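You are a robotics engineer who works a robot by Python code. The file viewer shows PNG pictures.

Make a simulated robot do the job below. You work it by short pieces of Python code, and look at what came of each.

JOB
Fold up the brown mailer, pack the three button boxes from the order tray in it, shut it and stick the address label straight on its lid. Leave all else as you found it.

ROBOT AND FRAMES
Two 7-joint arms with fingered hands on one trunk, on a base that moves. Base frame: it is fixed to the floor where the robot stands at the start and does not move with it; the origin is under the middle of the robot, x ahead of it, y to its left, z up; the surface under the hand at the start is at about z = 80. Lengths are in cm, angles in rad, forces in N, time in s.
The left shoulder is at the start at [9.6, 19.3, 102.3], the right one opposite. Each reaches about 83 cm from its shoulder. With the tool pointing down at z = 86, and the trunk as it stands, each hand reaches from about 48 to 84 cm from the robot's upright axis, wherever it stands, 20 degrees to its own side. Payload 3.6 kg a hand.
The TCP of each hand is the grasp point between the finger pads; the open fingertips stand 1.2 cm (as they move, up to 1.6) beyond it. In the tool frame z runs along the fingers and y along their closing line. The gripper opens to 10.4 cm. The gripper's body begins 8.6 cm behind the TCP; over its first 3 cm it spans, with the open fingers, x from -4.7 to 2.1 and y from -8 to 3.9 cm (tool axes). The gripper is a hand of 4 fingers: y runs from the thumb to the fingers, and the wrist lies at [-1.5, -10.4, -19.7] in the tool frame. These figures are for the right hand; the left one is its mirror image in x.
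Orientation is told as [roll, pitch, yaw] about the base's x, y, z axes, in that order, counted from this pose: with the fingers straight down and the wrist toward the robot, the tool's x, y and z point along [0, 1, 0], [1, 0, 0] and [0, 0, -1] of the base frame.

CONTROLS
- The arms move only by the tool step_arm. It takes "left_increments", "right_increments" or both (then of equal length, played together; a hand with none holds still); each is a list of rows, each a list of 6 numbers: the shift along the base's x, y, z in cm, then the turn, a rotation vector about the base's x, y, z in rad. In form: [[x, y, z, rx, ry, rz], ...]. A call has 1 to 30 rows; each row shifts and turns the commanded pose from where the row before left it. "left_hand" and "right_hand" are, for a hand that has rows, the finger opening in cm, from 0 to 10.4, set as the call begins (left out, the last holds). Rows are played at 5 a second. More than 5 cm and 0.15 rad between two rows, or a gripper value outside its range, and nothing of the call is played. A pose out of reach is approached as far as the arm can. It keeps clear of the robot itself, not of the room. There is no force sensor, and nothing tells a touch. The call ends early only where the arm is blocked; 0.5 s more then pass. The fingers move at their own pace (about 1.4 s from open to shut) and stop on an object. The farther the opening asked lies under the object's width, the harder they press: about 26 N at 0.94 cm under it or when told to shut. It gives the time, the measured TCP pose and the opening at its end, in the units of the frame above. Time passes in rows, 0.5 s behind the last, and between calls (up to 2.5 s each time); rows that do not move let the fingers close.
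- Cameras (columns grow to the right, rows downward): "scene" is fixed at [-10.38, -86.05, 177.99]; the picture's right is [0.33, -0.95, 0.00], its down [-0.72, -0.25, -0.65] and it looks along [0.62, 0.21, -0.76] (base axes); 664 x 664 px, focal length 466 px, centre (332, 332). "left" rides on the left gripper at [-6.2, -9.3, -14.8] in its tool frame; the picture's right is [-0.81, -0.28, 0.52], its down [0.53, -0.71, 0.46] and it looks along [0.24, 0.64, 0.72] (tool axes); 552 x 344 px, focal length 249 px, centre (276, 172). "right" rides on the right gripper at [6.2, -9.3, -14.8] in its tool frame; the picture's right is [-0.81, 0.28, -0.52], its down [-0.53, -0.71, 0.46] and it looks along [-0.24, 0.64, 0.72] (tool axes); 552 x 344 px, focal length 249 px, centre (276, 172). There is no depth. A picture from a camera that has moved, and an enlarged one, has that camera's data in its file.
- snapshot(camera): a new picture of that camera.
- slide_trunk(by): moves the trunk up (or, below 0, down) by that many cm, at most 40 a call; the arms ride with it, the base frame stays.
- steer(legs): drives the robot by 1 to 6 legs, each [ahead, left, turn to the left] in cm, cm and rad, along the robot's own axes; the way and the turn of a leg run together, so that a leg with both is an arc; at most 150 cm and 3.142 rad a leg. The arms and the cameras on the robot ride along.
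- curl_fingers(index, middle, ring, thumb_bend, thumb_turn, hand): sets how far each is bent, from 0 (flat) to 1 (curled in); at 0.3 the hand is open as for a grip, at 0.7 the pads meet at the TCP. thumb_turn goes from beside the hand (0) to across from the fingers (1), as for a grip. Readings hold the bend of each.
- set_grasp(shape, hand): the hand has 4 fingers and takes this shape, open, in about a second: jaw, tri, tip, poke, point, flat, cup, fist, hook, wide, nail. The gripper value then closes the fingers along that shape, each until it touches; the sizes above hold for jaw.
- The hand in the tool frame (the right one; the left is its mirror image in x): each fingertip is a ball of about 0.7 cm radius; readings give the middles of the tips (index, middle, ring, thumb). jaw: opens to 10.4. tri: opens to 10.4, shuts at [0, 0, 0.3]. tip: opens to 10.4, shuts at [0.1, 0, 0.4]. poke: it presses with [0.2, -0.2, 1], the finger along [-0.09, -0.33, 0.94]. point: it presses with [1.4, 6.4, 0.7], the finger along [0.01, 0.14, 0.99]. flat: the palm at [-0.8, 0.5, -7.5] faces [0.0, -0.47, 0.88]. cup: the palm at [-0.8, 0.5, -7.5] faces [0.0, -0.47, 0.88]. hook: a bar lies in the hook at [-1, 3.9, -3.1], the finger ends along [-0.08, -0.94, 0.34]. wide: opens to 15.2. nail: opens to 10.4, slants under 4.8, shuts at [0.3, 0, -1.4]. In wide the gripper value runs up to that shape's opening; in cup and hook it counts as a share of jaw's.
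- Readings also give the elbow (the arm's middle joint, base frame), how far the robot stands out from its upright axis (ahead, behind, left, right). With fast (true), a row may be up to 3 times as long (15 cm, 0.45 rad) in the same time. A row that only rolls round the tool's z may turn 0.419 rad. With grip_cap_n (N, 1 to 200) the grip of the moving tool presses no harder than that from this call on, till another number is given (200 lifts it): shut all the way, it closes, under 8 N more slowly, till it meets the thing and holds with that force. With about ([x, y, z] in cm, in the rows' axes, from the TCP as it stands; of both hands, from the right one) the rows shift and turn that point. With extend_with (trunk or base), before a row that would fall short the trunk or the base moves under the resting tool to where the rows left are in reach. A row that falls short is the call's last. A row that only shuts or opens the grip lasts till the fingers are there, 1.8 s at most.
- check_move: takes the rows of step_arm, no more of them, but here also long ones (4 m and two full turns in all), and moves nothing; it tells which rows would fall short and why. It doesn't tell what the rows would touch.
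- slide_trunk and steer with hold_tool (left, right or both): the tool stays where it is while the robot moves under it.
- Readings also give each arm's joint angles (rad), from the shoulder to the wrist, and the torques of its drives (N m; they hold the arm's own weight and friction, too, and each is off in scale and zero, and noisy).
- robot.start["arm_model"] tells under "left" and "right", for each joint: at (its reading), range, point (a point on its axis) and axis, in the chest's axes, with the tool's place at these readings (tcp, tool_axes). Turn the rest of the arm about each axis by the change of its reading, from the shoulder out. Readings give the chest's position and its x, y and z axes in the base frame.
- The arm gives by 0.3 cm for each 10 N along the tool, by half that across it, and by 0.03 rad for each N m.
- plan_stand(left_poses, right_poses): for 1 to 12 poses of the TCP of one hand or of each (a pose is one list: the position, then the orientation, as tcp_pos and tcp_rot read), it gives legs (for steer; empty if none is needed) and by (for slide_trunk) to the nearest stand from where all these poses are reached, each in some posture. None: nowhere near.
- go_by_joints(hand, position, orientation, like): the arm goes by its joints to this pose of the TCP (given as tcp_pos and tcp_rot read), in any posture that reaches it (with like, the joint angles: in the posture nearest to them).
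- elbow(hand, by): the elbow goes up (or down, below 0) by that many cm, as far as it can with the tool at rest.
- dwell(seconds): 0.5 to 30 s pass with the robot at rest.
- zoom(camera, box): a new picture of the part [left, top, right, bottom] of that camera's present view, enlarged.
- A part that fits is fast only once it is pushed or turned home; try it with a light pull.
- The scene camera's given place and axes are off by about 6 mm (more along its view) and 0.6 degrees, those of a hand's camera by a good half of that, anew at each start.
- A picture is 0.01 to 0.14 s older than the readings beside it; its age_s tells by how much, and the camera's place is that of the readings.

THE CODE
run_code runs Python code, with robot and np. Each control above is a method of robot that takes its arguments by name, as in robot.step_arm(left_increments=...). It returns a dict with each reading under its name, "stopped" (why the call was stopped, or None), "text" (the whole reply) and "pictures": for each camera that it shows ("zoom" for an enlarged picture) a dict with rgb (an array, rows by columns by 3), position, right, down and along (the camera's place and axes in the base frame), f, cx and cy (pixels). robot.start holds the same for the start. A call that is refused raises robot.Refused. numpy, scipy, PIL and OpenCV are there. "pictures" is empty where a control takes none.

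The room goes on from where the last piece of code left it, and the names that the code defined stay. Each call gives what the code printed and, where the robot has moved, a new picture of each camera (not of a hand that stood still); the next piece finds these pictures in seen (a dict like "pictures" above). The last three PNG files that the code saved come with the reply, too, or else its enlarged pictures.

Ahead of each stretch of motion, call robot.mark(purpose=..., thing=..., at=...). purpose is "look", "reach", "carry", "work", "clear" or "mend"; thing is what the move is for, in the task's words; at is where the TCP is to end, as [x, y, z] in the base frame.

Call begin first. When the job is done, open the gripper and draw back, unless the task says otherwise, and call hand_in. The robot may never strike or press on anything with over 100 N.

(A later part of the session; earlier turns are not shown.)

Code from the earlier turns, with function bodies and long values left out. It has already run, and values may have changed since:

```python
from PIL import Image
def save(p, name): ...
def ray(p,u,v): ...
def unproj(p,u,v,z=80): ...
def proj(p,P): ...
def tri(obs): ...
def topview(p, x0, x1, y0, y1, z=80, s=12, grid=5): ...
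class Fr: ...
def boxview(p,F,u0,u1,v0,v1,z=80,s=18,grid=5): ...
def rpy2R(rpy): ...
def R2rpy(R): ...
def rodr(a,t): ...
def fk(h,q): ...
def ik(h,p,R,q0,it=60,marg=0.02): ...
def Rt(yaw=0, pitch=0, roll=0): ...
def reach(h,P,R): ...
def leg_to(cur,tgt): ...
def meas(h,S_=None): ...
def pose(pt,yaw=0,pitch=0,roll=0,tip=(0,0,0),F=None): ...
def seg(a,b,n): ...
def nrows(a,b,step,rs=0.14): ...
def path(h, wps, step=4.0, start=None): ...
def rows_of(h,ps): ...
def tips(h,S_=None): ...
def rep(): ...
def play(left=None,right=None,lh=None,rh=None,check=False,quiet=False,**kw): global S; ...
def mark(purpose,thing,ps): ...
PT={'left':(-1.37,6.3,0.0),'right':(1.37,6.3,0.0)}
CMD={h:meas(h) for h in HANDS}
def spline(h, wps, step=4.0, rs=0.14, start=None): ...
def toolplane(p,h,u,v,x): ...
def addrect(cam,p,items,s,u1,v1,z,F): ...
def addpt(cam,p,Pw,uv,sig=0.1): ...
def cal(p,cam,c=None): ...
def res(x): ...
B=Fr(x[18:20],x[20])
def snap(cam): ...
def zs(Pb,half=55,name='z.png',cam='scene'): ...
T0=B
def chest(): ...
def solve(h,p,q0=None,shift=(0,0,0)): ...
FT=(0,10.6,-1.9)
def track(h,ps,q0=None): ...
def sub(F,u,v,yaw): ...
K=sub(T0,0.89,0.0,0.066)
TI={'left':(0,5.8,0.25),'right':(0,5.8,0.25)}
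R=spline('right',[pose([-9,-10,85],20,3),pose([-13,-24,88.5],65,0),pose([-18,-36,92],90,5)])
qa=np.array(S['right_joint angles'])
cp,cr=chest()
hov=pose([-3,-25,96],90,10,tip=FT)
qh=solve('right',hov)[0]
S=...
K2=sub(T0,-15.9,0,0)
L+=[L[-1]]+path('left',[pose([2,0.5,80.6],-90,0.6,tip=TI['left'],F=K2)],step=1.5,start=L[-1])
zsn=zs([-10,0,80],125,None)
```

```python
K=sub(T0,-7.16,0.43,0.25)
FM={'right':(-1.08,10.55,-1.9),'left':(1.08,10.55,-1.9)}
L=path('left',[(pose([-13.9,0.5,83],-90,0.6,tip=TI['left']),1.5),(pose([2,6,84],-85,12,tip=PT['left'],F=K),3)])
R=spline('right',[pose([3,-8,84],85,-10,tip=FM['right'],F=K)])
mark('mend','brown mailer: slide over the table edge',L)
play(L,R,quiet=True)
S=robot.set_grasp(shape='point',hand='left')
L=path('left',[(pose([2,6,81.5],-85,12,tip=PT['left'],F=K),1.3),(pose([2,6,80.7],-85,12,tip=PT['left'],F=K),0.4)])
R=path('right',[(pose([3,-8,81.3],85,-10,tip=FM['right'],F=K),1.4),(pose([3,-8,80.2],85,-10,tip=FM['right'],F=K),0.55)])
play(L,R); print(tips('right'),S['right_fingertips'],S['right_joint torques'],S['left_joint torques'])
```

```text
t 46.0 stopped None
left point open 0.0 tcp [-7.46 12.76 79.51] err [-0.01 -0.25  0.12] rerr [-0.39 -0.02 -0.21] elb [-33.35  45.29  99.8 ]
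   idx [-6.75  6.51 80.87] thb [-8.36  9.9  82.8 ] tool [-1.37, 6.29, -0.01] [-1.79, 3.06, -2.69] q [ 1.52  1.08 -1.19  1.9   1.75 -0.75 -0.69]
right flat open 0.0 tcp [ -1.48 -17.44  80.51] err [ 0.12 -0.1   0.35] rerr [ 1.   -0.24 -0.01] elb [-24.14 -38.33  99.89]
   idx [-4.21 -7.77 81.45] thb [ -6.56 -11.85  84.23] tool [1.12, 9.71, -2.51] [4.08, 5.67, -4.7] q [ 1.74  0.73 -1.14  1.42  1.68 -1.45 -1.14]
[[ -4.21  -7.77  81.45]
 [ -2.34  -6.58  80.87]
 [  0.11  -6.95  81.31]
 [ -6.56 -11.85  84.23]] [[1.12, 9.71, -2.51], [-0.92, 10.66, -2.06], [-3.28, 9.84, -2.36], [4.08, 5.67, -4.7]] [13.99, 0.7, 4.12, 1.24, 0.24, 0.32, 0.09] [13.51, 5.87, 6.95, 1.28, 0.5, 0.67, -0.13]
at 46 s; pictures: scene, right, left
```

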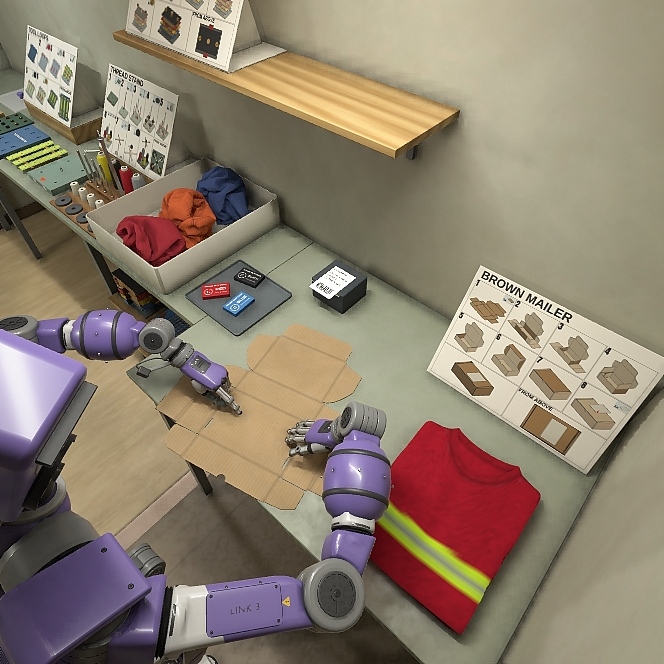

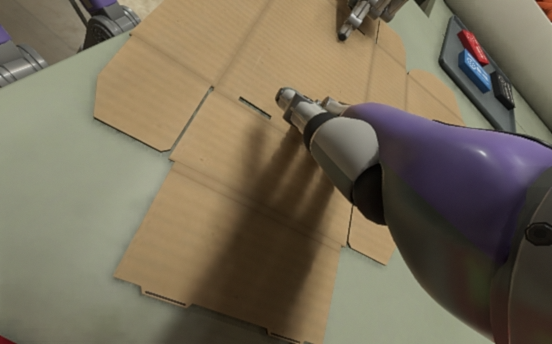

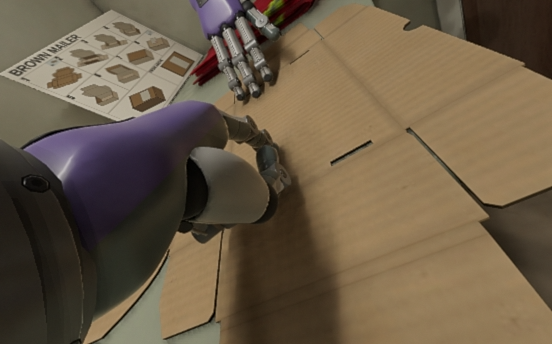

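```python
def lerpF(Fa,Fb,t):
    c=Fa.c+(Fb.c-Fa.c)*t; return Fr(c[:2],Fa.yaw+(Fb.yaw-Fa.yaw)*t)
Fs=[lerpF(K,K2,t) for t in np.linspace(0,1,11)[1:]]
L=[pose([2,6,80.7],-85,12,tip=PT['left'],F=F) for F in Fs]
R=[pose([3,-8,80.3],85,-10,tip=FM['right'],F=F) for F in Fs]
mark('carry','brown mailer: slide over the table edge',L)
play(L,R); print(tips('right'),S['right_fingertips'])
zsn=zs([-10,0,80],125,None)
Image.fromarray(boxview(zsn,T0,-34,24,-29,29,z=80.36,s=15)).save('b_s.png')
```

```text
t 48.5 stopped None
left point open 9.59 tcp [-13.04  12.21  79.37] err [ 0.03 -0.05 -0.02] rerr [-0.3  -0.2   0.37] elb [-34.44  45.73  99.85]
   idx [-13.84   5.97  80.72] thb [-14.61   9.64  82.65] tool [-1.37, 6.29, -0.01] [-1.79, 3.06, -2.69] q [ 1.47  1.12 -1.16  1.99  1.88 -0.86 -0.93]
right flat open 0.0 tcp [-14.87 -18.49  80.59] err [0.04 0.1  0.33] rerr [ 1.08 -0.5  -0.29] elb [-34.36 -46.67 101.24]
   idx [-15.07  -8.44  81.56] thb [-18.37 -11.81  84.33] tool [1.12, 9.71, -2.51] [4.08, 5.67, -4.7] q [ 1.54  1.13 -1.11  2.1   1.58 -1.2  -0.62]
[[-15.07  -8.44  81.56]
 [-12.7   -7.92  80.82]
 [-10.68  -8.74  81.43]
 [-18.37 -11.81  84.33]] [[1.12, 9.71, -2.51], [-1.18, 10.56, -1.87], [-3.28, 9.84, -2.36], [4.08, 5.67, -4.7]]
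at 48 s; pictures: scene, right, left, b_s.png
```

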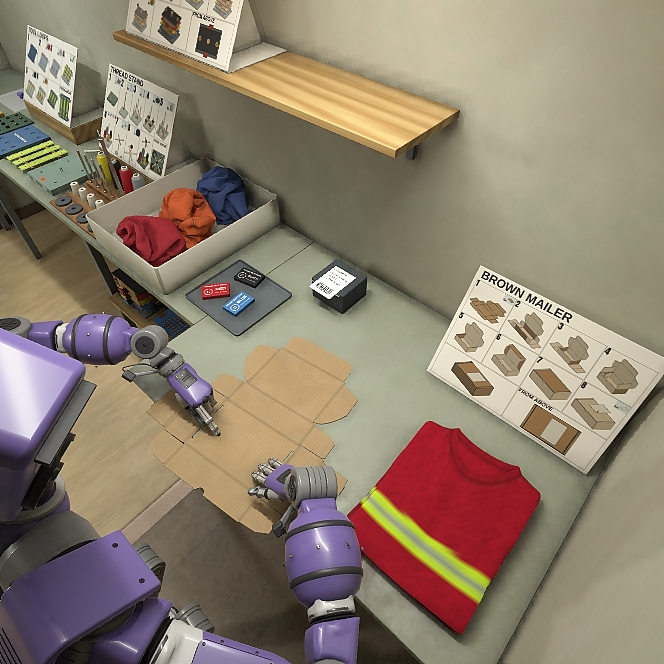

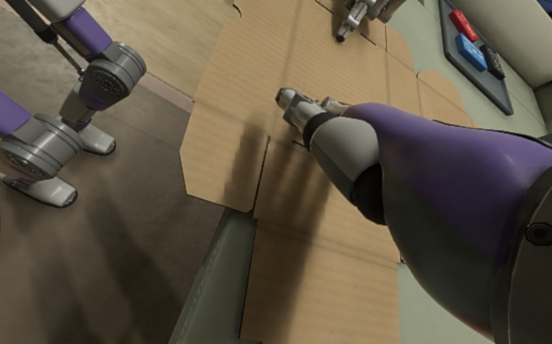

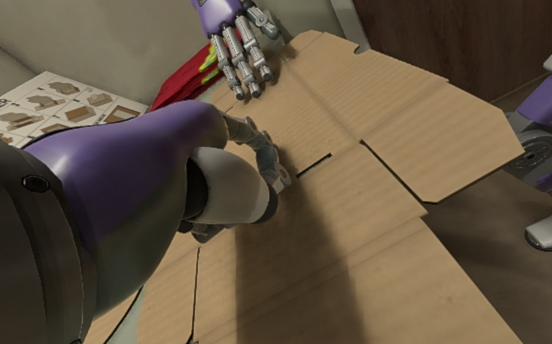

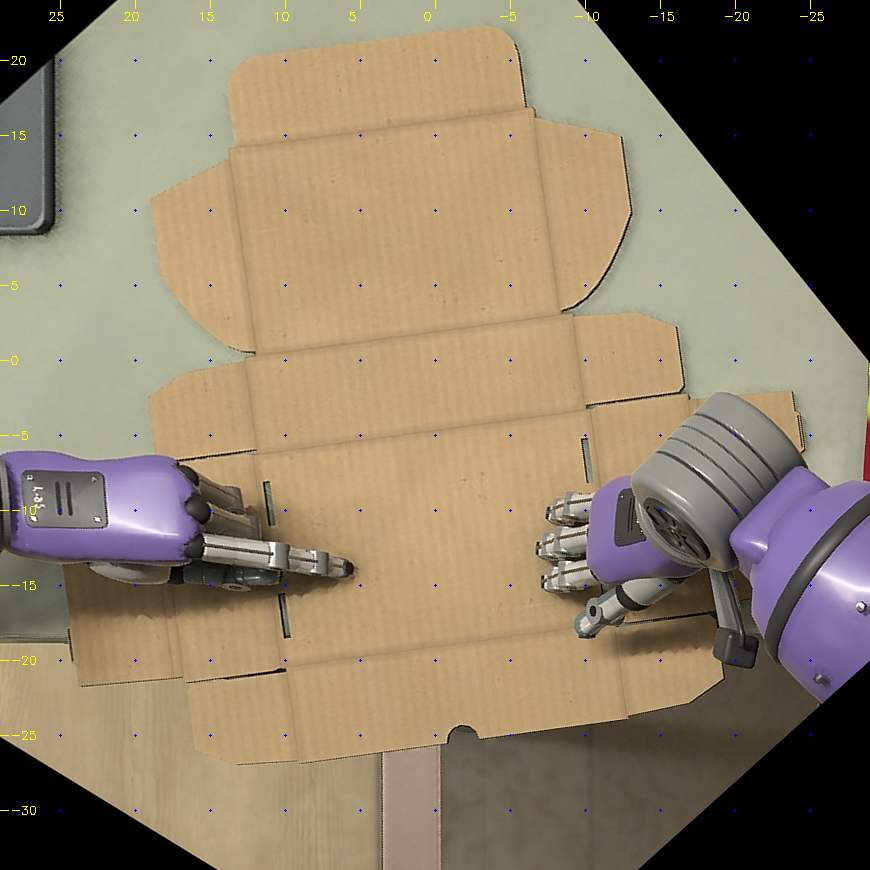

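```python
K=sub(T0,-11.83,-0.07,np.radians(7.8))
FRg={'right':(-3.26,9.83,-2.35),'left':(3.26,9.83,-2.35)}
pin=K.l(T0.w([-13.87,6.0,0]))[:2]; print(pin)
def arc(c,r,off,th):
    t=np.radians(th); return c[0]-r*np.cos(t)-off*np.sin(t), c[1]+r*np.sin(t)-off*np.cos(t)
L=path('left',[pose([pin[0],pin[1],80.35],-97,12,-6,tip=PT['left'],F=K)],step=0.3)
R=spline('right',[pose([-1,-9,84],80,-5,tip=FRg['right'],F=K),pose([-12,-8.5,84],80,10,tip=FRg['right'],F=K),pose([-16.2,-8.5,82],80,18,tip=FRg['right'],F=K),pose([-16.2,-8.5,77.8],80,18,tip=FRg['right'],F=K),pose([-12,-8.5,76.8],80,18,tip=FRg['right'],F=K)],step=2.5)
RA=[]
for th in np.arange(-10,116,12.5):
    u,z=arc((-7.15,80.3),4.8,0.9,th); RA.append(pose([u,-8,z],80,18,tip=FRg['right'],F=K))
RA=path('right',RA,start=R[-1])
r=play(L,R+RA,check=True)
```

```text
[-1.2   6.29]
23 rows: every row is in reach
left fingertips at the last pose, as now bent (base frame): [[30.8, -42.8, 80.4], [36.5, -36.5, 84.3], [38.0, -36.8, 84.6], [32.0, -39.3, 82.4]]
right fingertips at the last pose, as now bent (base frame): [[18.4, -53.5, 85.1], [20.9, -53.6, 84.8], [22.5, -55.3, 85.0], [13.8, -56.3, 86.0]]
at 48 s; pictures: scene
```

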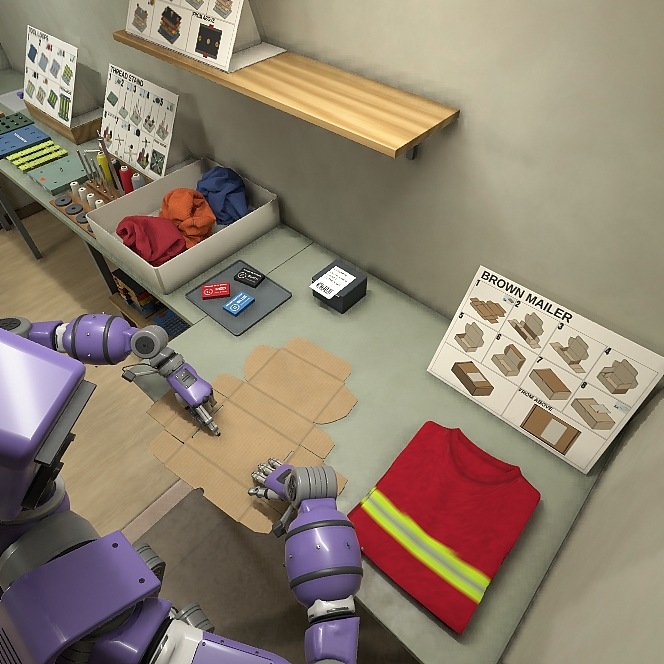

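```python
mark('reach','brown mailer: front wall',R)
play(L,R,quiet=True)
mark('work','brown mailer: raise the front wall',RA[:6])
play(None,RA[:6]); print(len(RA),K.l(T0.w(tips('right'))))
def look(half=75,c=None,F=None):
    F=F or K
    return zs(T0.l(F.w(c if c is not None else [0,0,84])),half,'z1.png')
z1=look()
```

```text
t 53.3 stopped None
left point open 0.02 tcp [-12.57  12.08  79.8 ] err [ 0.16 -0.1   0.9 ] rerr [-2.28  0.02  0.25] elb [-32.56  44.45  98.7 ]
   idx [-13.69   5.69  81.68] thb [-13.97   9.76  83.33] tool [-1.4, 6.6, -0.12] [-1.79, 3.06, -2.69] q [ 1.48  1.04 -1.13  1.84  2.03 -1.02 -1.03]
right flat open 0.0 tcp [-25.1  -18.12  78.19] err [-0.08 -0.17 -0.1 ] rerr [ 0.16 -0.12  0.01] elb [-44.29 -50.65 106.31]
   idx [-25.91  -9.64  83.6 ] thb [-29.04 -14.04  84.42] tool [1.12, 9.71, -2.51] [4.08, 5.67, -4.7] q [ 1.18  1.52 -1.17  2.23  2.26 -0.68 -1.48]
11 [[-15.25  -7.57  83.6 ]
 [-12.81  -6.98  83.26]
 [-10.95  -8.2   83.52]
 [-18.95 -11.51  84.42]]
at 53 s; pictures: scene, right, left, z1.png
```

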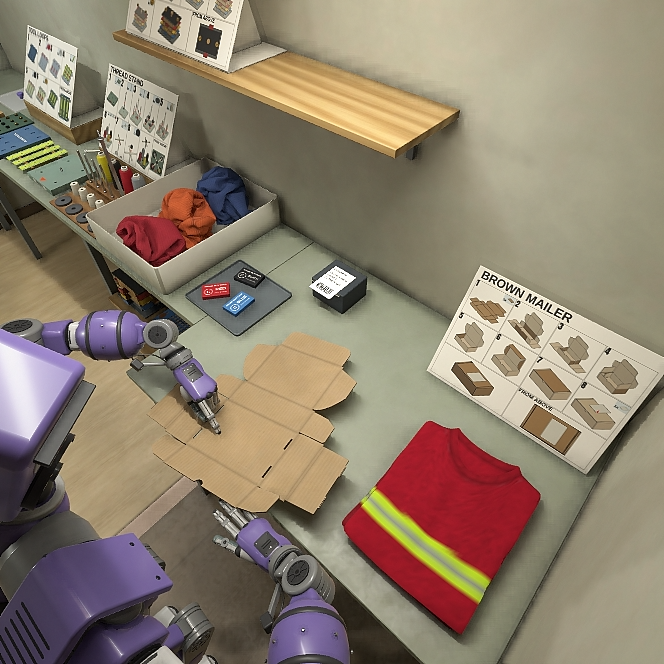

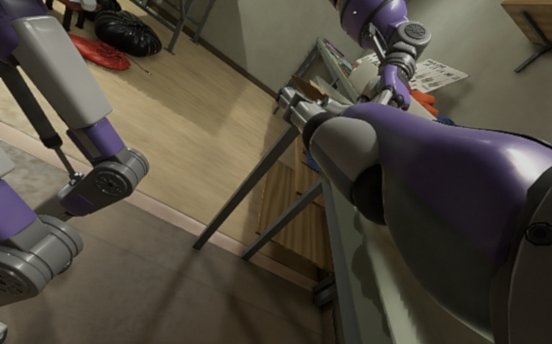

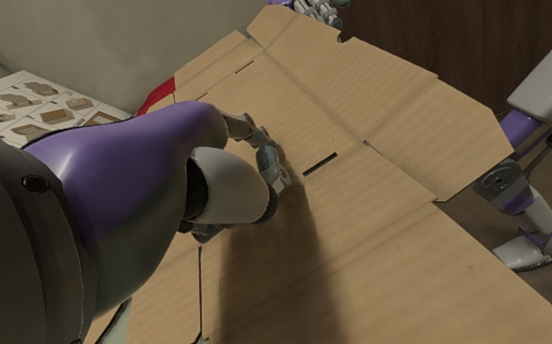

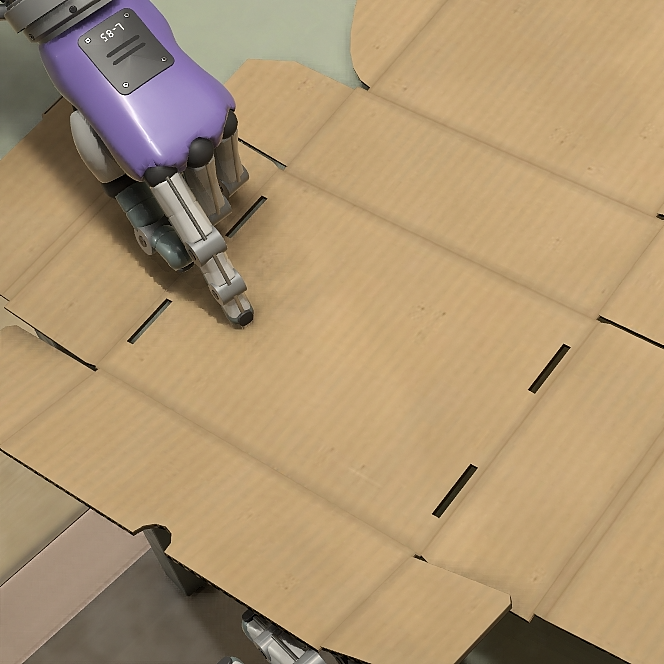

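```python
print(S['right_joint torques'],S['left_joint torques'],S['right_fingertips'])
def JT(h,Pb,Fb):
    cp,cr=chest(); p,R,pts,axs=fk(h,np.array(S[h+'_joint angles'])); P=cr.T@(T0.w(Pb)-cp); F=cr.T@(T0.R@np.array(Fb,float))
    return np.einsum('ij,ij->i',axs,np.cross((P-pts)/100,F))
print('10N up by right',JT('right',tips('right')[2],[0,0,10]),'10N down by left',JT('left',tips('left')[0],[0,0,-10]))
pl=snap('left')
z2=cal(robot.zoom(camera='left',box=[200,0,440,150])['pictures']['zoom'],'left'); save(z2,'z2.png')
z1=look(60,[-8,-10,84])
```

```text
[7.5, 6.14, 5.71, 2.94, 1.52, 0.71, 0.1] [7.53, 4.68, 0.03, 0.48, -1.35, -0.86, -0.43] [[1.12, 9.71, -2.51], [-1.18, 10.56, -1.87], [-3.22, 9.8, -2.39], [4.08, 5.67, -4.7]]
10N up by right [ 2.6  -0.82  2.62  2.24  1.43  0.32 -0.13] 10N down by left [-3.39  0.81 -3.44 -1.46 -1.86 -0.71 -0.21]
at 53 s; pictures: z2.png, z1.png
```

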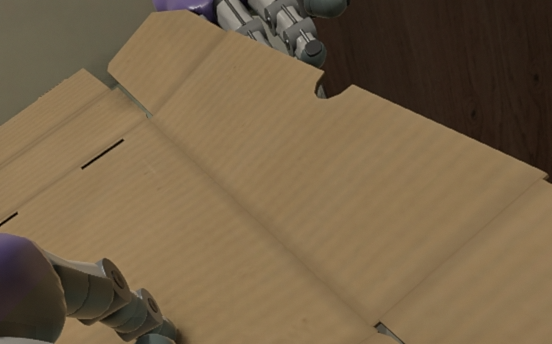

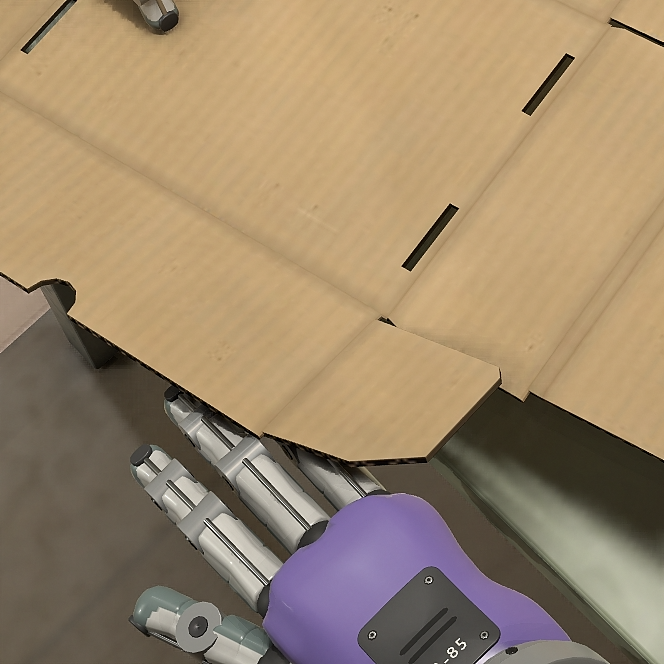

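```python
L=path('left',[pose([pin[0],pin[1],80.05],-97,12,-6,tip=PT['left'],F=K)],step=0.15)
R=spline('right',[pose([-12.3,-7,79.5],78,19,tip=FRg['right'],F=K),pose([-12.5,3,79.3],76,20,tip=FRg['right'],F=K)],step=2.5)
RA=[]
for th in np.arange(15,116,10):
    u,z=arc((-7.15,80.3),5.2,0.9,th); RA.append(pose([u,3,z],76,20,tip=FRg['right'],F=K))
RA=path('right',RA,start=R[-1])
r=play(L,R+RA,check=True)
if 'every row' in r['text']:
    mark('mend','brown mailer: raise the front wall',RA[:6])
    play(L,R+RA[:6]); print(len(RA),K.l(T0.w(tips('right'))),S['right_joint torques'],S['left_joint torques'])
    z1=look()
```

```text
18 rows: every row is in reach
left fingertips at the last pose, as now bent (base frame): [[30.7, -43.1, 80.4], [36.5, -36.5, 84.0], [38.0, -36.8, 84.3], [32.0, -39.3, 82.1]]
right fingertips at the last pose, as now bent (base frame): [[21.7, -42.7, 85.5], [24.2, -42.9, 85.2], [25.6, -44.7, 85.4], [16.9, -45.2, 86.2]]
t 56.4 stopped None
left point open 9.58 tcp [-12.56  12.09  79.18] err [ 0.17 -0.08  0.58] rerr [-1.25  0.06  0.48] elb [-32.12  44.3   98.17]
   idx [-13.51   6.02  80.7 ] thb [-13.94   9.7   82.67] tool [-1.23, 6.21, 0.03] [-1.79, 3.06, -2.69] q [ 1.49  1.04 -1.14  1.85  2.   -1.02 -1.  ]
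right flat open 0.0 tcp [-26.63  -6.47  79.07] err [-0.18  0.04  0.01] rerr [-0.09 -0.26  0.46] elb [-38.73 -48.44 100.66]
   idx [-26.95   1.87  84.74] thb [-30.35  -2.35  85.4 ] tool [1.12, 9.71, -2.51] [4.08, 5.67, -4.7] q [ 1.4   1.27 -1.41  2.46  1.47 -0.46 -0.58]
11 [[-14.71   3.98  84.74]
 [-12.24   4.43  84.43]
 [-10.57   3.07  84.76]
 [-18.66   0.25  85.4 ]] [9.07, 3.57, 5.06, 2.52, 0.28, 2.01, 0.27] [8.78, 5.4, 1.69, 1.7, -0.34, -1.37, -0.35]
at 56 s; pictures: scene, right, left, z1.png
```

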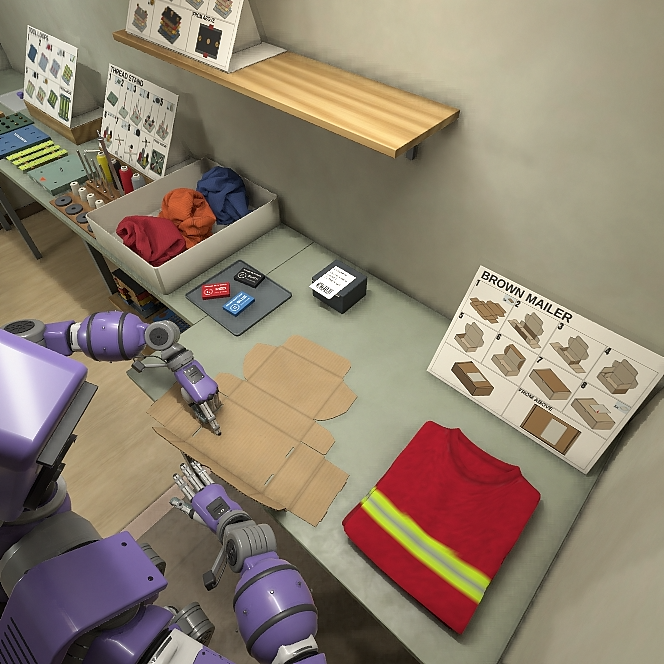

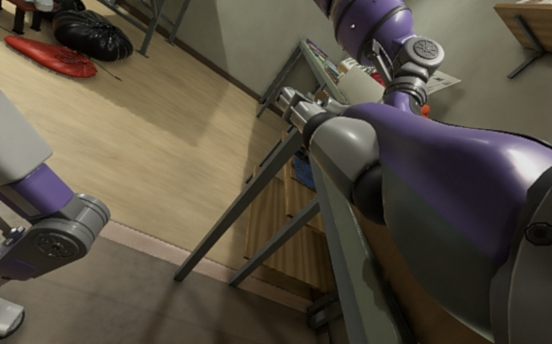

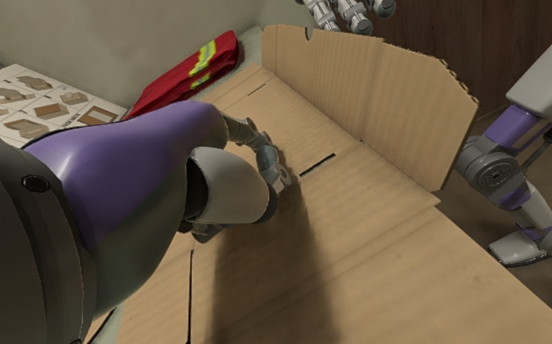

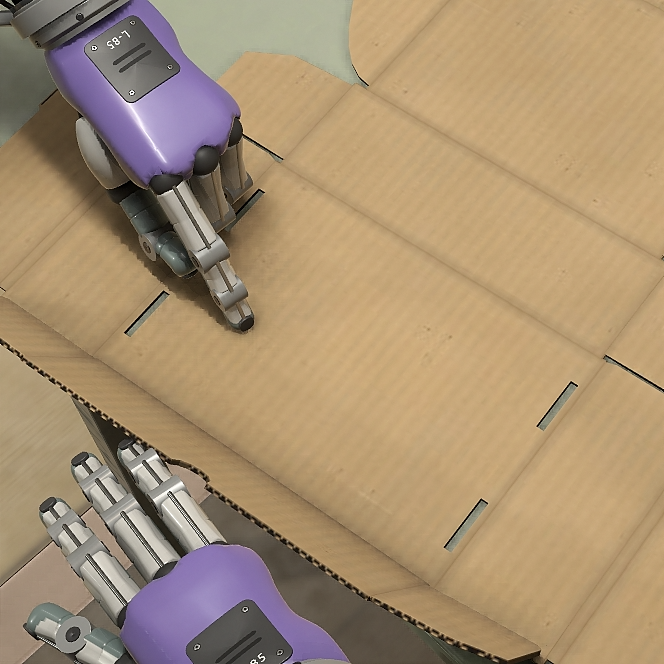

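```python
SL={'fl':(-3.76,10.64),'bl':(3.76,10.64),'fr':(-3.76,-10.64),'br':(3.76,-10.64)}
def fitK(p,d,z=80.36):
    M=np.array([SL[k] if isinstance(k,str) else k for k in d]);Q=np.array([unproj(p,*uv,z)[:2] for uv in d.values()])
    mm,qm=M.mean(0),Q.mean(0);H=(M-mm).T@(Q-qm);a=np.arctan2(H[0,1]-H[1,0],H[0,0]+H[1,1]);Rz=np.array([[np.cos(a),-np.sin(a)],[np.sin(a),np.cos(a)]])
    F=Fr(qm-Rz@mm,a); print('K in T0',T0.l(F.c)[:2],'yaw',round(np.degrees(F.yaw-T0.yaw),2),'res',np.abs(M@Rz.T+F.c[:2]-Q).max().round(2)); return F
K=fitK(z1,{'fl':(147,314),'fr':(465,524),'br':(557,406)})
def FW(th,r=5.2,v=3):
    u,z=arc((-7.15,80.3),r,0.9,th); return pose([u,v,z],76,20,tip=FRg['right'],F=K)
R=path('right',[FW(t) for t in (75,85,95,105,115)])
mark('work','brown mailer: fold the front wall',R)
play(None,R); print(S['right_joint torques'])
za=look(); save(za,'za.png'); pa=snap('left')
R=path('right',[FW(t) for t in (100,85,70)])
play(None,R)
z1=look(); pl=snap('left')
```

```text
K in T0 [-11.35   0.15] yaw 9.06 res 0.05
t 57.9 stopped None
left point open 0.0 tcp [-12.54  12.11  79.15] err [ 0.19 -0.07  0.55] rerr [-1.13  0.06  0.6 ] elb [-32.12  44.3   98.17]
   idx [-13.64   5.94  80.76] thb [-13.92   9.71  82.64] tool [-1.4, 6.32, -0.03] [-1.79, 3.06, -2.69] q [ 1.49  1.04 -1.14  1.85  2.   -1.02 -1.  ]
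right flat open 0.0 tcp [-21.73  -5.65  80.13] err [-0.23  0.26  0.31] rerr [ 0.12 -0.6   0.68] elb [-35.67 -47.22  99.69]
   idx [-22.29   2.66  85.82] thb [-25.58  -1.65  86.45] tool [1.12, 9.71, -2.51] [4.08, 5.67, -4.7] q [ 1.46  1.17 -1.34  2.31  1.68 -0.55 -0.71]
[9.42, 4.81, 5.49, 0.94, 0.14, 1.44, 0.35]
t 59.0 stopped None
left point open 9.58 tcp [-12.62  12.07  78.88] err [ 0.11 -0.11  0.28] rerr [-1.14  0.12  0.53] elb [-32.12  44.3   98.17]
   idx [-13.66   5.95  80.49] thb [-14.     9.67  82.37] tool [-1.33, 6.27, -0.05] [-1.79, 3.06, -2.69] q [ 1.49  1.03 -1.15  1.85  2.   -1.02 -1.  ]
right flat open 0.0 tcp [-25.45  -6.52  79.31] err [0.   0.02 0.  ] rerr [ 0.03 -0.27 -0.06] elb [-38.41 -48.24 100.33]
   idx [-25.87   1.81  84.99] thb [-29.22  -2.46  85.65] tool [1.12, 9.71, -2.51] [4.08, 5.67, -4.7] q [ 1.4   1.25 -1.37  2.42  1.55 -0.49 -0.65]
at 59 s; pictures: scene, right, left, za.png, z1.png
```

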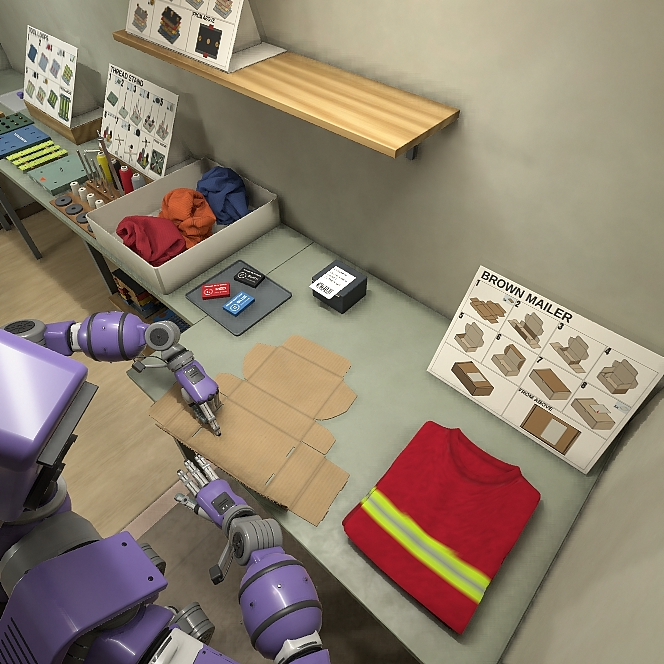

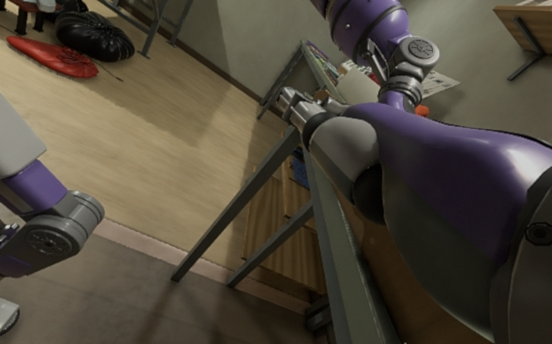

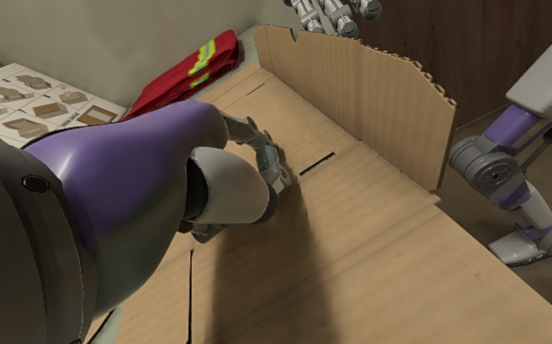

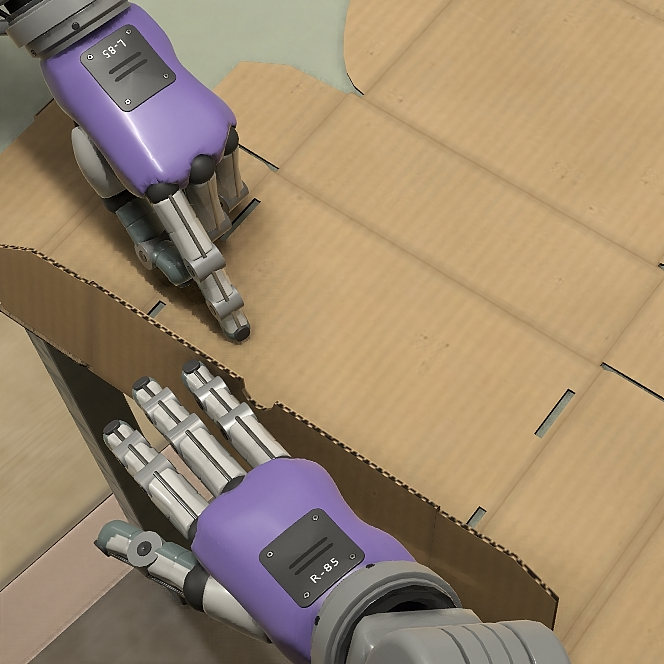

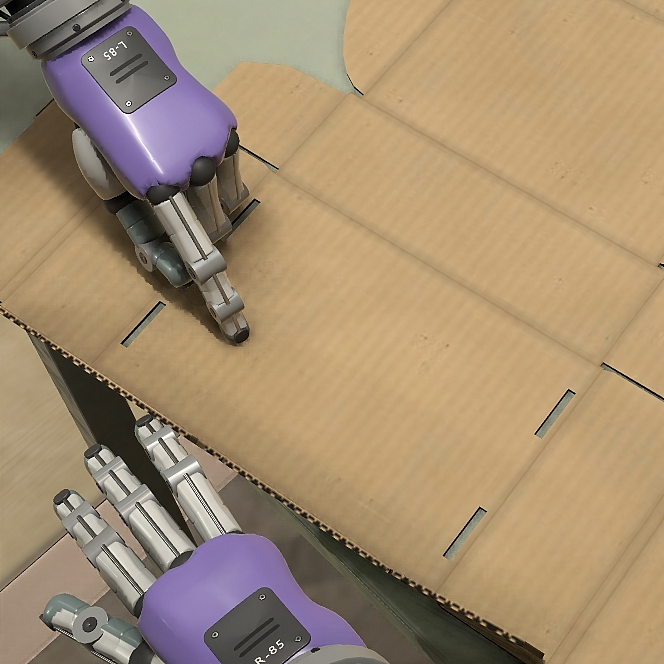

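```python
from scipy.optimize import brentq
def wallang(p,uv,uc=-7.15,sgn=-1,r=6.5,F=None,ax=0):
    # angle of a wall whose top edge shows at uv; crease at coordinate uc on axis ax, flat direction sgn
    F=F or K; o,d=ray(p,*uv); o=F.l(o); d=d@F.R; out=[]
    o2=np.array([o[ax]-uc,o[2]-80.3]); d2=np.array([d[ax],d[2]])
    a=d2@d2;b=o2@d2;c=o2@o2-r*r;D=b*b-a*c
    if D<0: return None
    for t in ((-b-np.sqrt(D))/a,(-b+np.sqrt(D))/a):
        q=o2+t*d2; out.append((round(float(np.degrees(np.arctan2(q[1],sgn*q[0]))),1),round(float((o+t*d)[1-ax]),1)))
    return out
K=fitK(z1,{'fl':(143,324),'fr':(464,533),'br':(555,414)})
print(wallang(za,(275,403)),wallang(za,(200,350)),wallang(z1,(260,483)),wallang(z1,(100,370)),wallang(pl,(356,39)))
print(K.l(T0.w(tips('right'))))
z2=zs(tips('right')[2],22,'z2.png')
```

```text
K in T0 [-11.3    0.07] yaw 9.41 res 0.08
[(107.1, -1.1), (-139.1, 3.9)] [(108.8, 3.9), (-141.0, 9.4)] [(75.8, -3.3), (-103.7, 2.5)] [(77.6, 7.1), (-105.8, 14.4)] [(72.6, 10.7), (30.2, 3.2)]
[[-14.09   4.09  84.99]
 [-11.6    4.5   84.69]
 [ -9.4    3.09  85.84]
 [-18.09   0.42  85.65]]
at 60 s; pictures: z2.png
```

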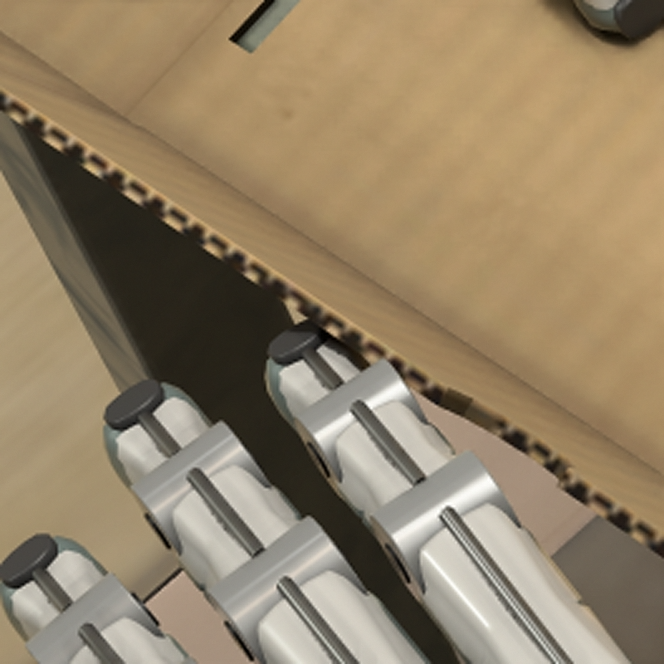

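```python
print(S['right_fingertips'])
R=path('right',[pose([-12,3,84.6],76,20,tip=FRg['right'],F=K)],step=1.2)
mark('clear','brown mailer: front wall',R)
play(None,R); print(S['right_fingertips'])
z1=look(); pl=snap('left')
```

```text
[[1.12, 9.71, -2.51], [-1.18, 10.56, -1.87], [-3.67, 10.18, -3.22], [4.08, 5.67, -4.7]]
t 60.9 stopped None
left point open 9.58 tcp [-12.66  12.05  78.92] err [ 0.07 -0.13  0.32] rerr [-1.02  0.13  0.36] elb [-32.46  44.23  98.49]
   idx [-13.71   5.93  80.52] thb [-14.04   9.65  82.4 ] tool [-1.33, 6.27, -0.05] [-1.79, 3.06, -2.69] q [ 1.49  1.03 -1.15  1.85  2.   -1.02 -1.  ]
right flat open 0.0 tcp [-27.51  -7.    78.96] err [ 0.05  0.07 -0.07] rerr [ 0.05 -0.06 -0.1 ] elb [-39.29 -48.83 101.11]
   idx [-27.95   1.33  84.65] thb [-31.27  -2.96  85.32] tool [1.12, 9.71, -2.51] [4.08, 5.67, -4.7] q [ 1.35  1.3  -1.39  2.47  1.52 -0.46 -0.65]
[[1.12, 9.71, -2.51], [-1.18, 10.56, -1.87], [-3.32, 9.64, -2.4], [4.08, 5.67, -4.7]]
at 61 s; pictures: scene, right, left, z1.png
```

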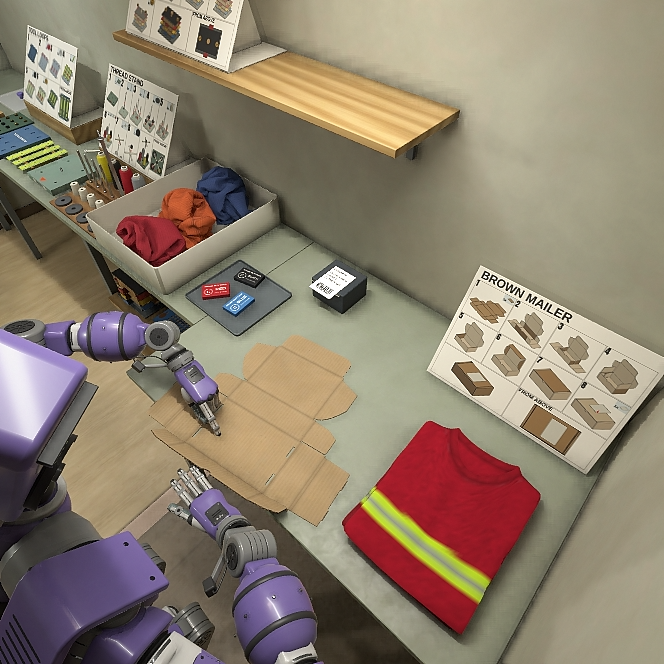

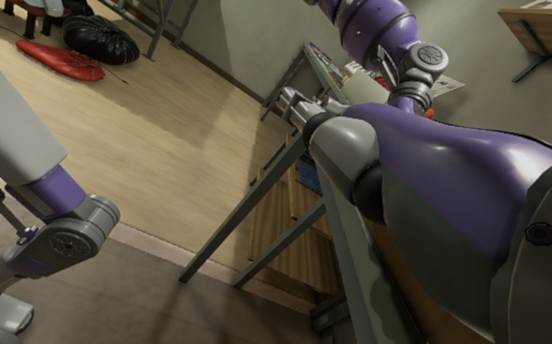

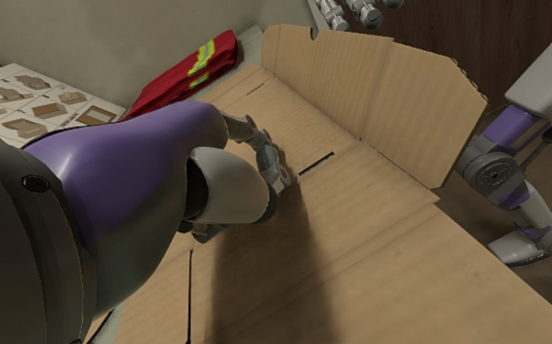

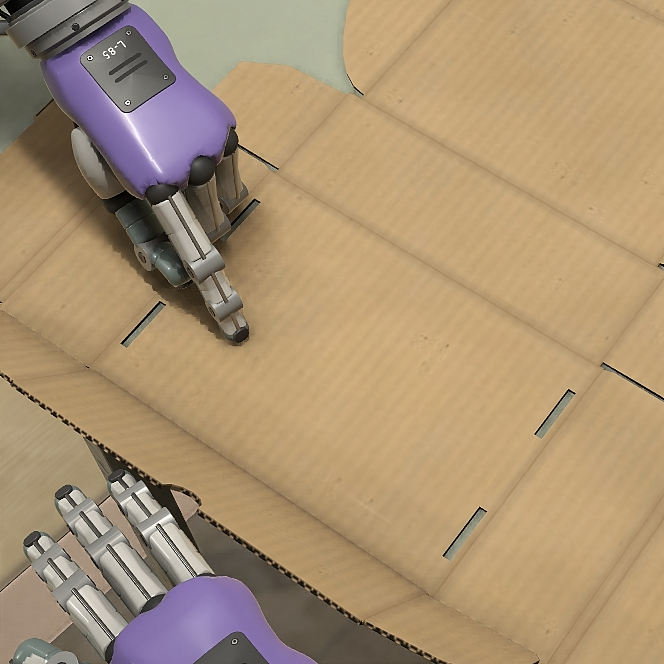

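```python
print(wallang(z1,(250,546)),wallang(z1,(100,447)),wallang(pl,(392,38)))
print(K.l(T0.w(tips('right'))))
z2=zs(tips('right')[2],22,'z2.png')
```

```text
[(53.0, -4.5), (-77.8, 0.6)] [(51.5, 5.0), (-76.2, 11.1)] [(67.0, 13.1), (40.1, 9.2)]
[[-16.22   3.95  84.65]
 [-13.74   4.38  84.34]
 [-11.92   2.85  84.52]
 [-20.2    0.27  85.32]]
at 61 s; pictures: z2.png
```

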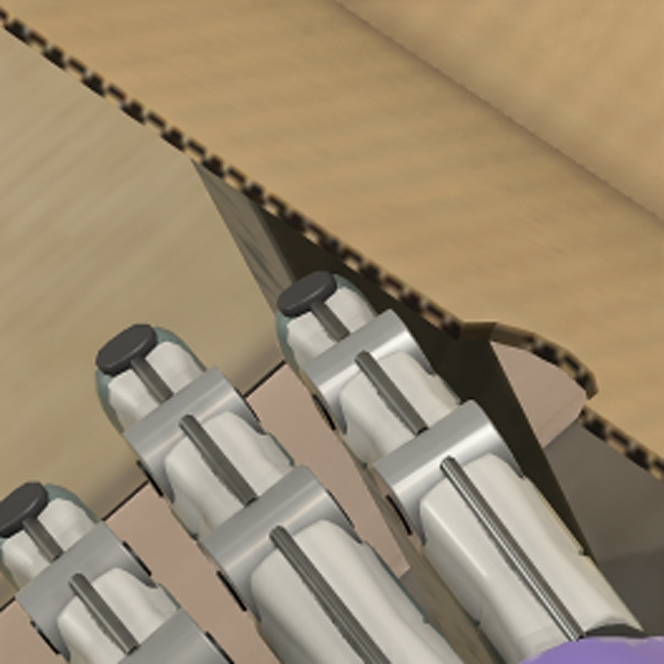

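```python
def LP(u,v,z,yaw=-97,pitch=12,roll=-4,F=None): return pose([u,v,z],yaw,pitch,roll,tip=PT['left'],F=F or K)
pin=K.l(T0.w([-13.7,6.0,0]))[:2]
L=spline('left',[LP(pin[0],pin[1],82.2),LP(3,4,82.2),LP(3,4,80.3)],step=1.5)
mark('reach','brown mailer: hold the base down',L)
play(L,None,quiet=True)
def FW(th,r=5.0,v=1.5):
    u,z=arc((-7.15,80.3),r,0.9,th); return pose([u,v+1.5,z],76,np.interp(th,[70,140],[20,-15]),tip=FRg['right'],F=K)
R=path('right',[FW(t) for t in (65,80,95,110,122,134,144,152)])
r=play(None,R,check=True)
mark('work','brown mailer: crease the front wall',R)
play(None,R); print(S['right_fingertips'],S['right_joint torques'],K.l(T0.w(tips('right'))))
za=look(); pa=snap('left')
```

```text
8 rows: every row is in reach
right fingertips at the last pose, as now bent (base frame): [[24.6, -43.5, 83.6], [27.0, -44.0, 82.8], [28.6, -45.7, 83.5], [20.5, -45.1, 86.8]]
t 64.8 stopped None
left point open 9.59 tcp [-7.91 10.54 79.29] err [ 0.07 -0.18  0.39] rerr [-0.92 -0.08  0.53] elb [-29.56  42.06  97.81]
   idx [-8.85  4.34 80.8 ] thb [-9.35  8.09 82.71] tool [-1.35, 6.31, -0.01] [-1.79, 3.06, -2.69] q [ 1.54  0.91 -1.14  1.69  1.96 -1.04 -1.  ]
right flat open 0.0 tcp [-18.92  -7.27  84.09] err [0.05 0.02 0.37] rerr [ 0.83 -0.28  0.67] elb [-24.89 -40.55 102.71]
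   idx [-19.35   2.81  84.15] thb [-22.55  -0.36  87.25] tool [1.12, 9.71, -2.51] [4.08, 5.67, -4.7] q [ 1.85  0.82 -1.36  2.27  1.44 -1.29 -0.09]
[[1.12, 9.71, -2.51], [-1.18, 10.56, -1.87], [-3.07, 9.75, -2.36], [4.08, 5.67, -4.7]] [12.58, 1.42, 5.25, -1.59, -1.28, 0.69, 0.39] [[ -7.49   4.01  84.15]
 [ -5.1    4.13  83.33]
 [ -3.41   3.05  84.01]
 [-11.16   1.41  87.25]]
at 65 s; pictures: scene, right, left, z1.png
```

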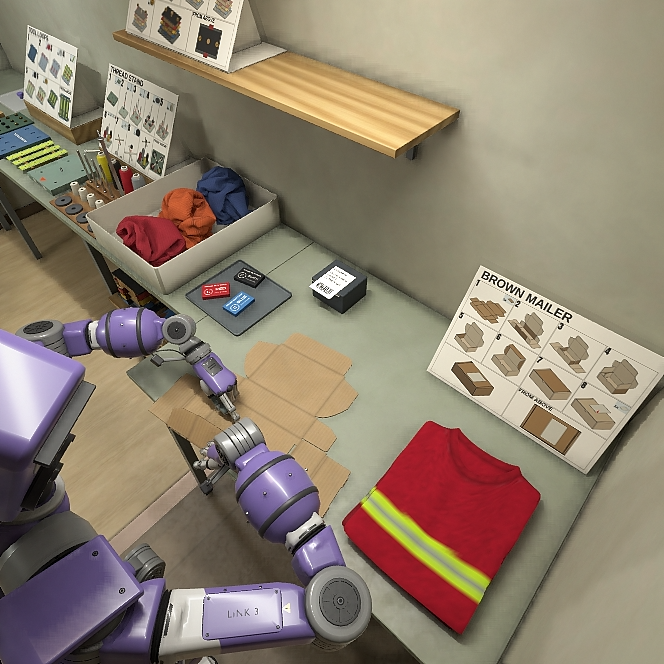

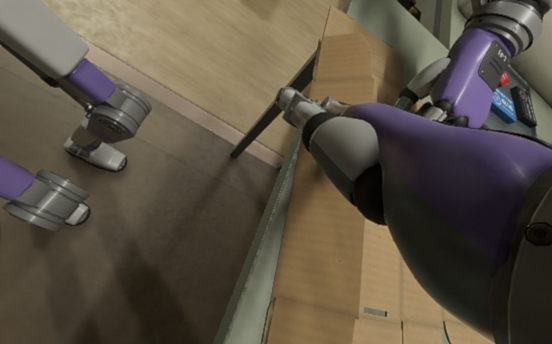

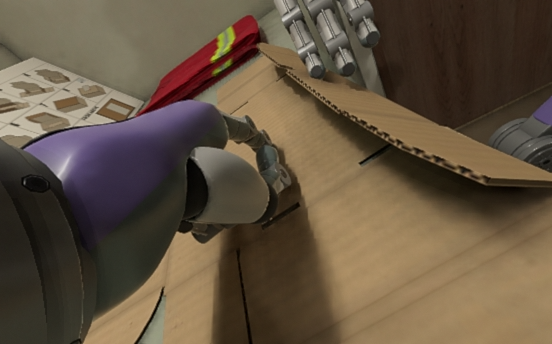

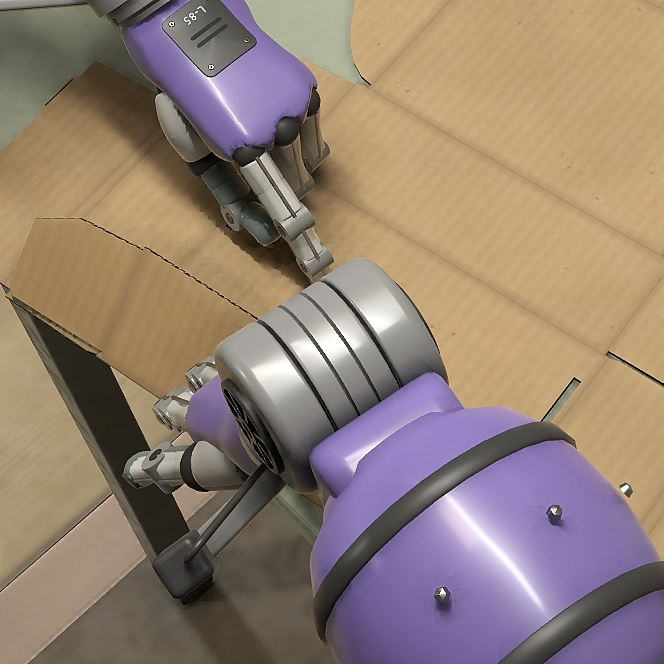

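```python
print(wallang(za,(200,280)),S['right_bend'])
def FWb(th,r=5.3):
    u,z=arc((-7.15,80.3),r,0.9,th); return pose([u,3,z],76,-15,tip=FRg['right'],F=K)
R=path('right',[FWb(t) for t in (135,115,95,78)]+[pose([-10.8,1,87],80,-15,tip=FRg['right'],F=K),pose([-10.5,-5,90.5],85,-15,tip=FRg['right'],F=K)])
mark('clear','brown mailer: front wall',R)
play(None,R)
z1=look(); pl=snap('left')
```

```text
None [0.0, 0.0, 0.0, 0.32, 0.0]
t 66.8 stopped None
left point open 9.59 tcp [-7.94 10.55 79.29] err [ 0.05 -0.17  0.39] rerr [-0.92 -0.07  0.25] elb [-29.42  42.03  97.86]
   idx [-8.95  4.35 80.72] thb [-9.38  8.1  82.71] tool [-1.39, 6.29, 0.07] [-1.79, 3.06, -2.69] q [ 1.54  0.91 -1.14  1.7   1.96 -1.04 -1.  ]
right flat open 0.0 tcp [-23.27 -16.88  90.85] err [0.05 0.02 0.08] rerr [ 0.05 -0.11  0.29] elb [-33.44 -47.59 107.12]
   idx [-25.2   -6.97  90.77] thb [-27.89 -10.54  93.92] tool [1.12, 9.71, -2.51] [4.08, 5.67, -4.7] q [ 1.95  1.18 -1.19  2.43  1.82 -1.4  -0.41]
at 67 s; pictures: scene, right, z1.png
```

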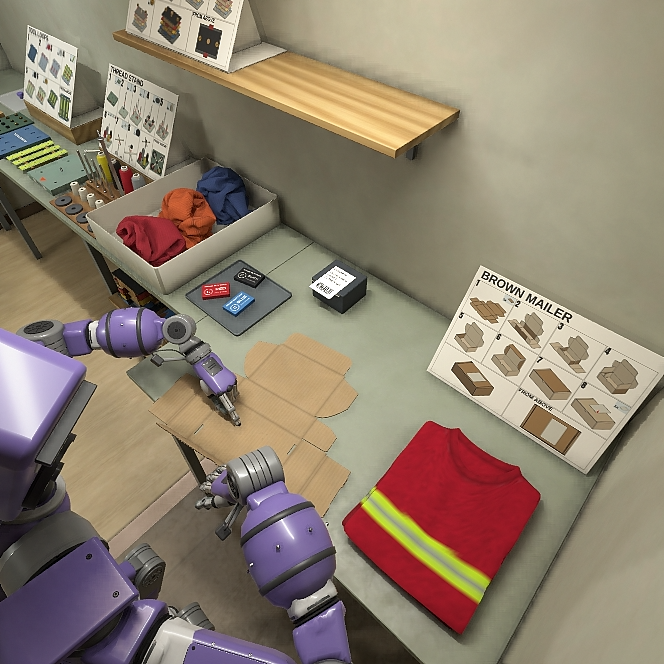

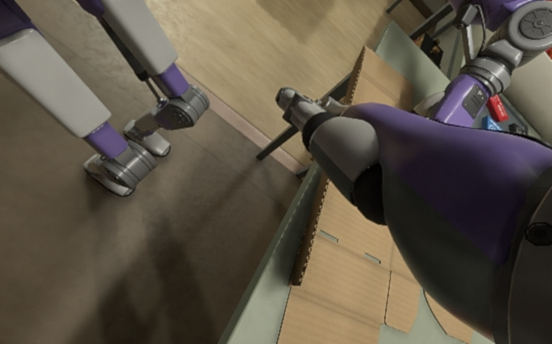

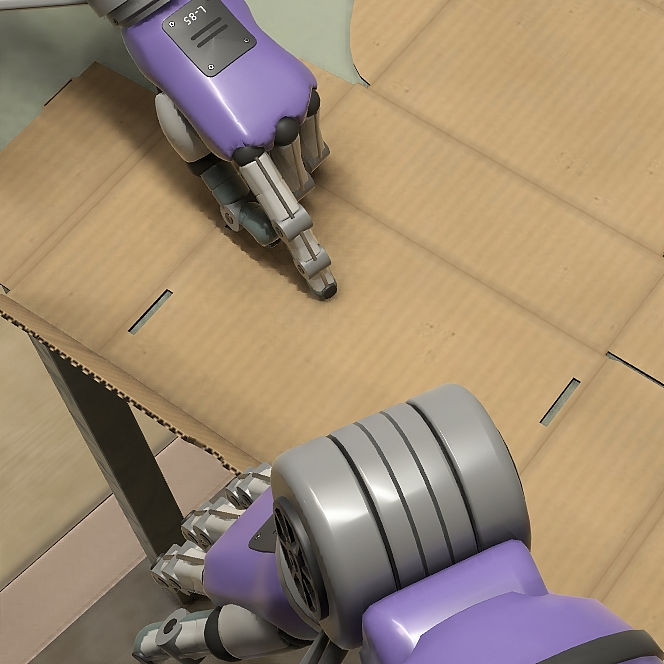

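```python
K=fitK(z1,{'fl':(150,312),'br':(560,402)})
print(wallang(z1,(120,396)),wallang(z1,(180,434)))
print(wallang(za,(200,280),r=6.7),wallang(za,(200,280),r=6.9), wallang(pa,(330,104)))
pr=snap('right'); print(wallang(pr,(313,225)))
z2=cal(robot.zoom(camera='right',box=[230,170,420,300])['pictures']['zoom'],'right'); save(z2,'z2.png')
save(pl,'pl.png')
```

```text
K in T0 [-10.64   0.37] yaw 9.27 res 0.07
[(67.3, 5.3), (-94.8, 12.2)] [(68.2, 1.5), (-95.8, 7.9)]
[(135.2, 7.2), (-170.6, 10.4)] [(132.1, 6.9), (-167.5, 10.7)] [(137.2, 10.0), (-92.5, -8.8)]
[(64.4, -12.5), (-125.4, -8.8)]
at 67 s; pictures: z2.png, pl.png
```

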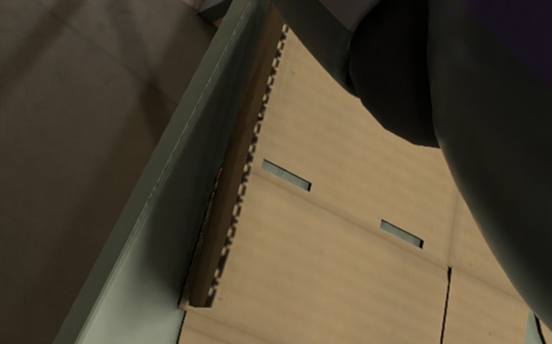

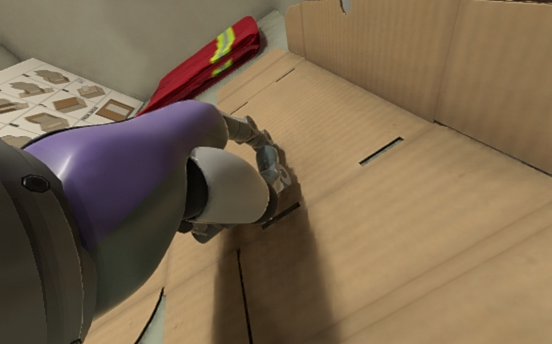

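```python
robot.mark(purpose='reach',thing='brown mailer: pull it square by its front wall',at=[float(x) for x in K.w([-6,-18,82])])
S=robot.curl_fingers(thumb_bend=0.9,hand='right'); print(S['right_fingertips'],S['right_bend'])
z1=zs(tips('right')[3],50,'z1.png')
z2=cal(robot.zoom(camera='right',box=[240,50,440,230])['pictures']['zoom'],'right'); save(z2,'z2.png')
```

```text
[[1.12, 9.71, -2.51], [-1.18, 10.56, -1.87], [-3.26, 9.87, -2.35], [5.84, 3.91, -5.27]] [0.0, 0.0, 0.0, 0.9, 0.05]
at 68 s; pictures: scene, right, z1.png, z2.png
```

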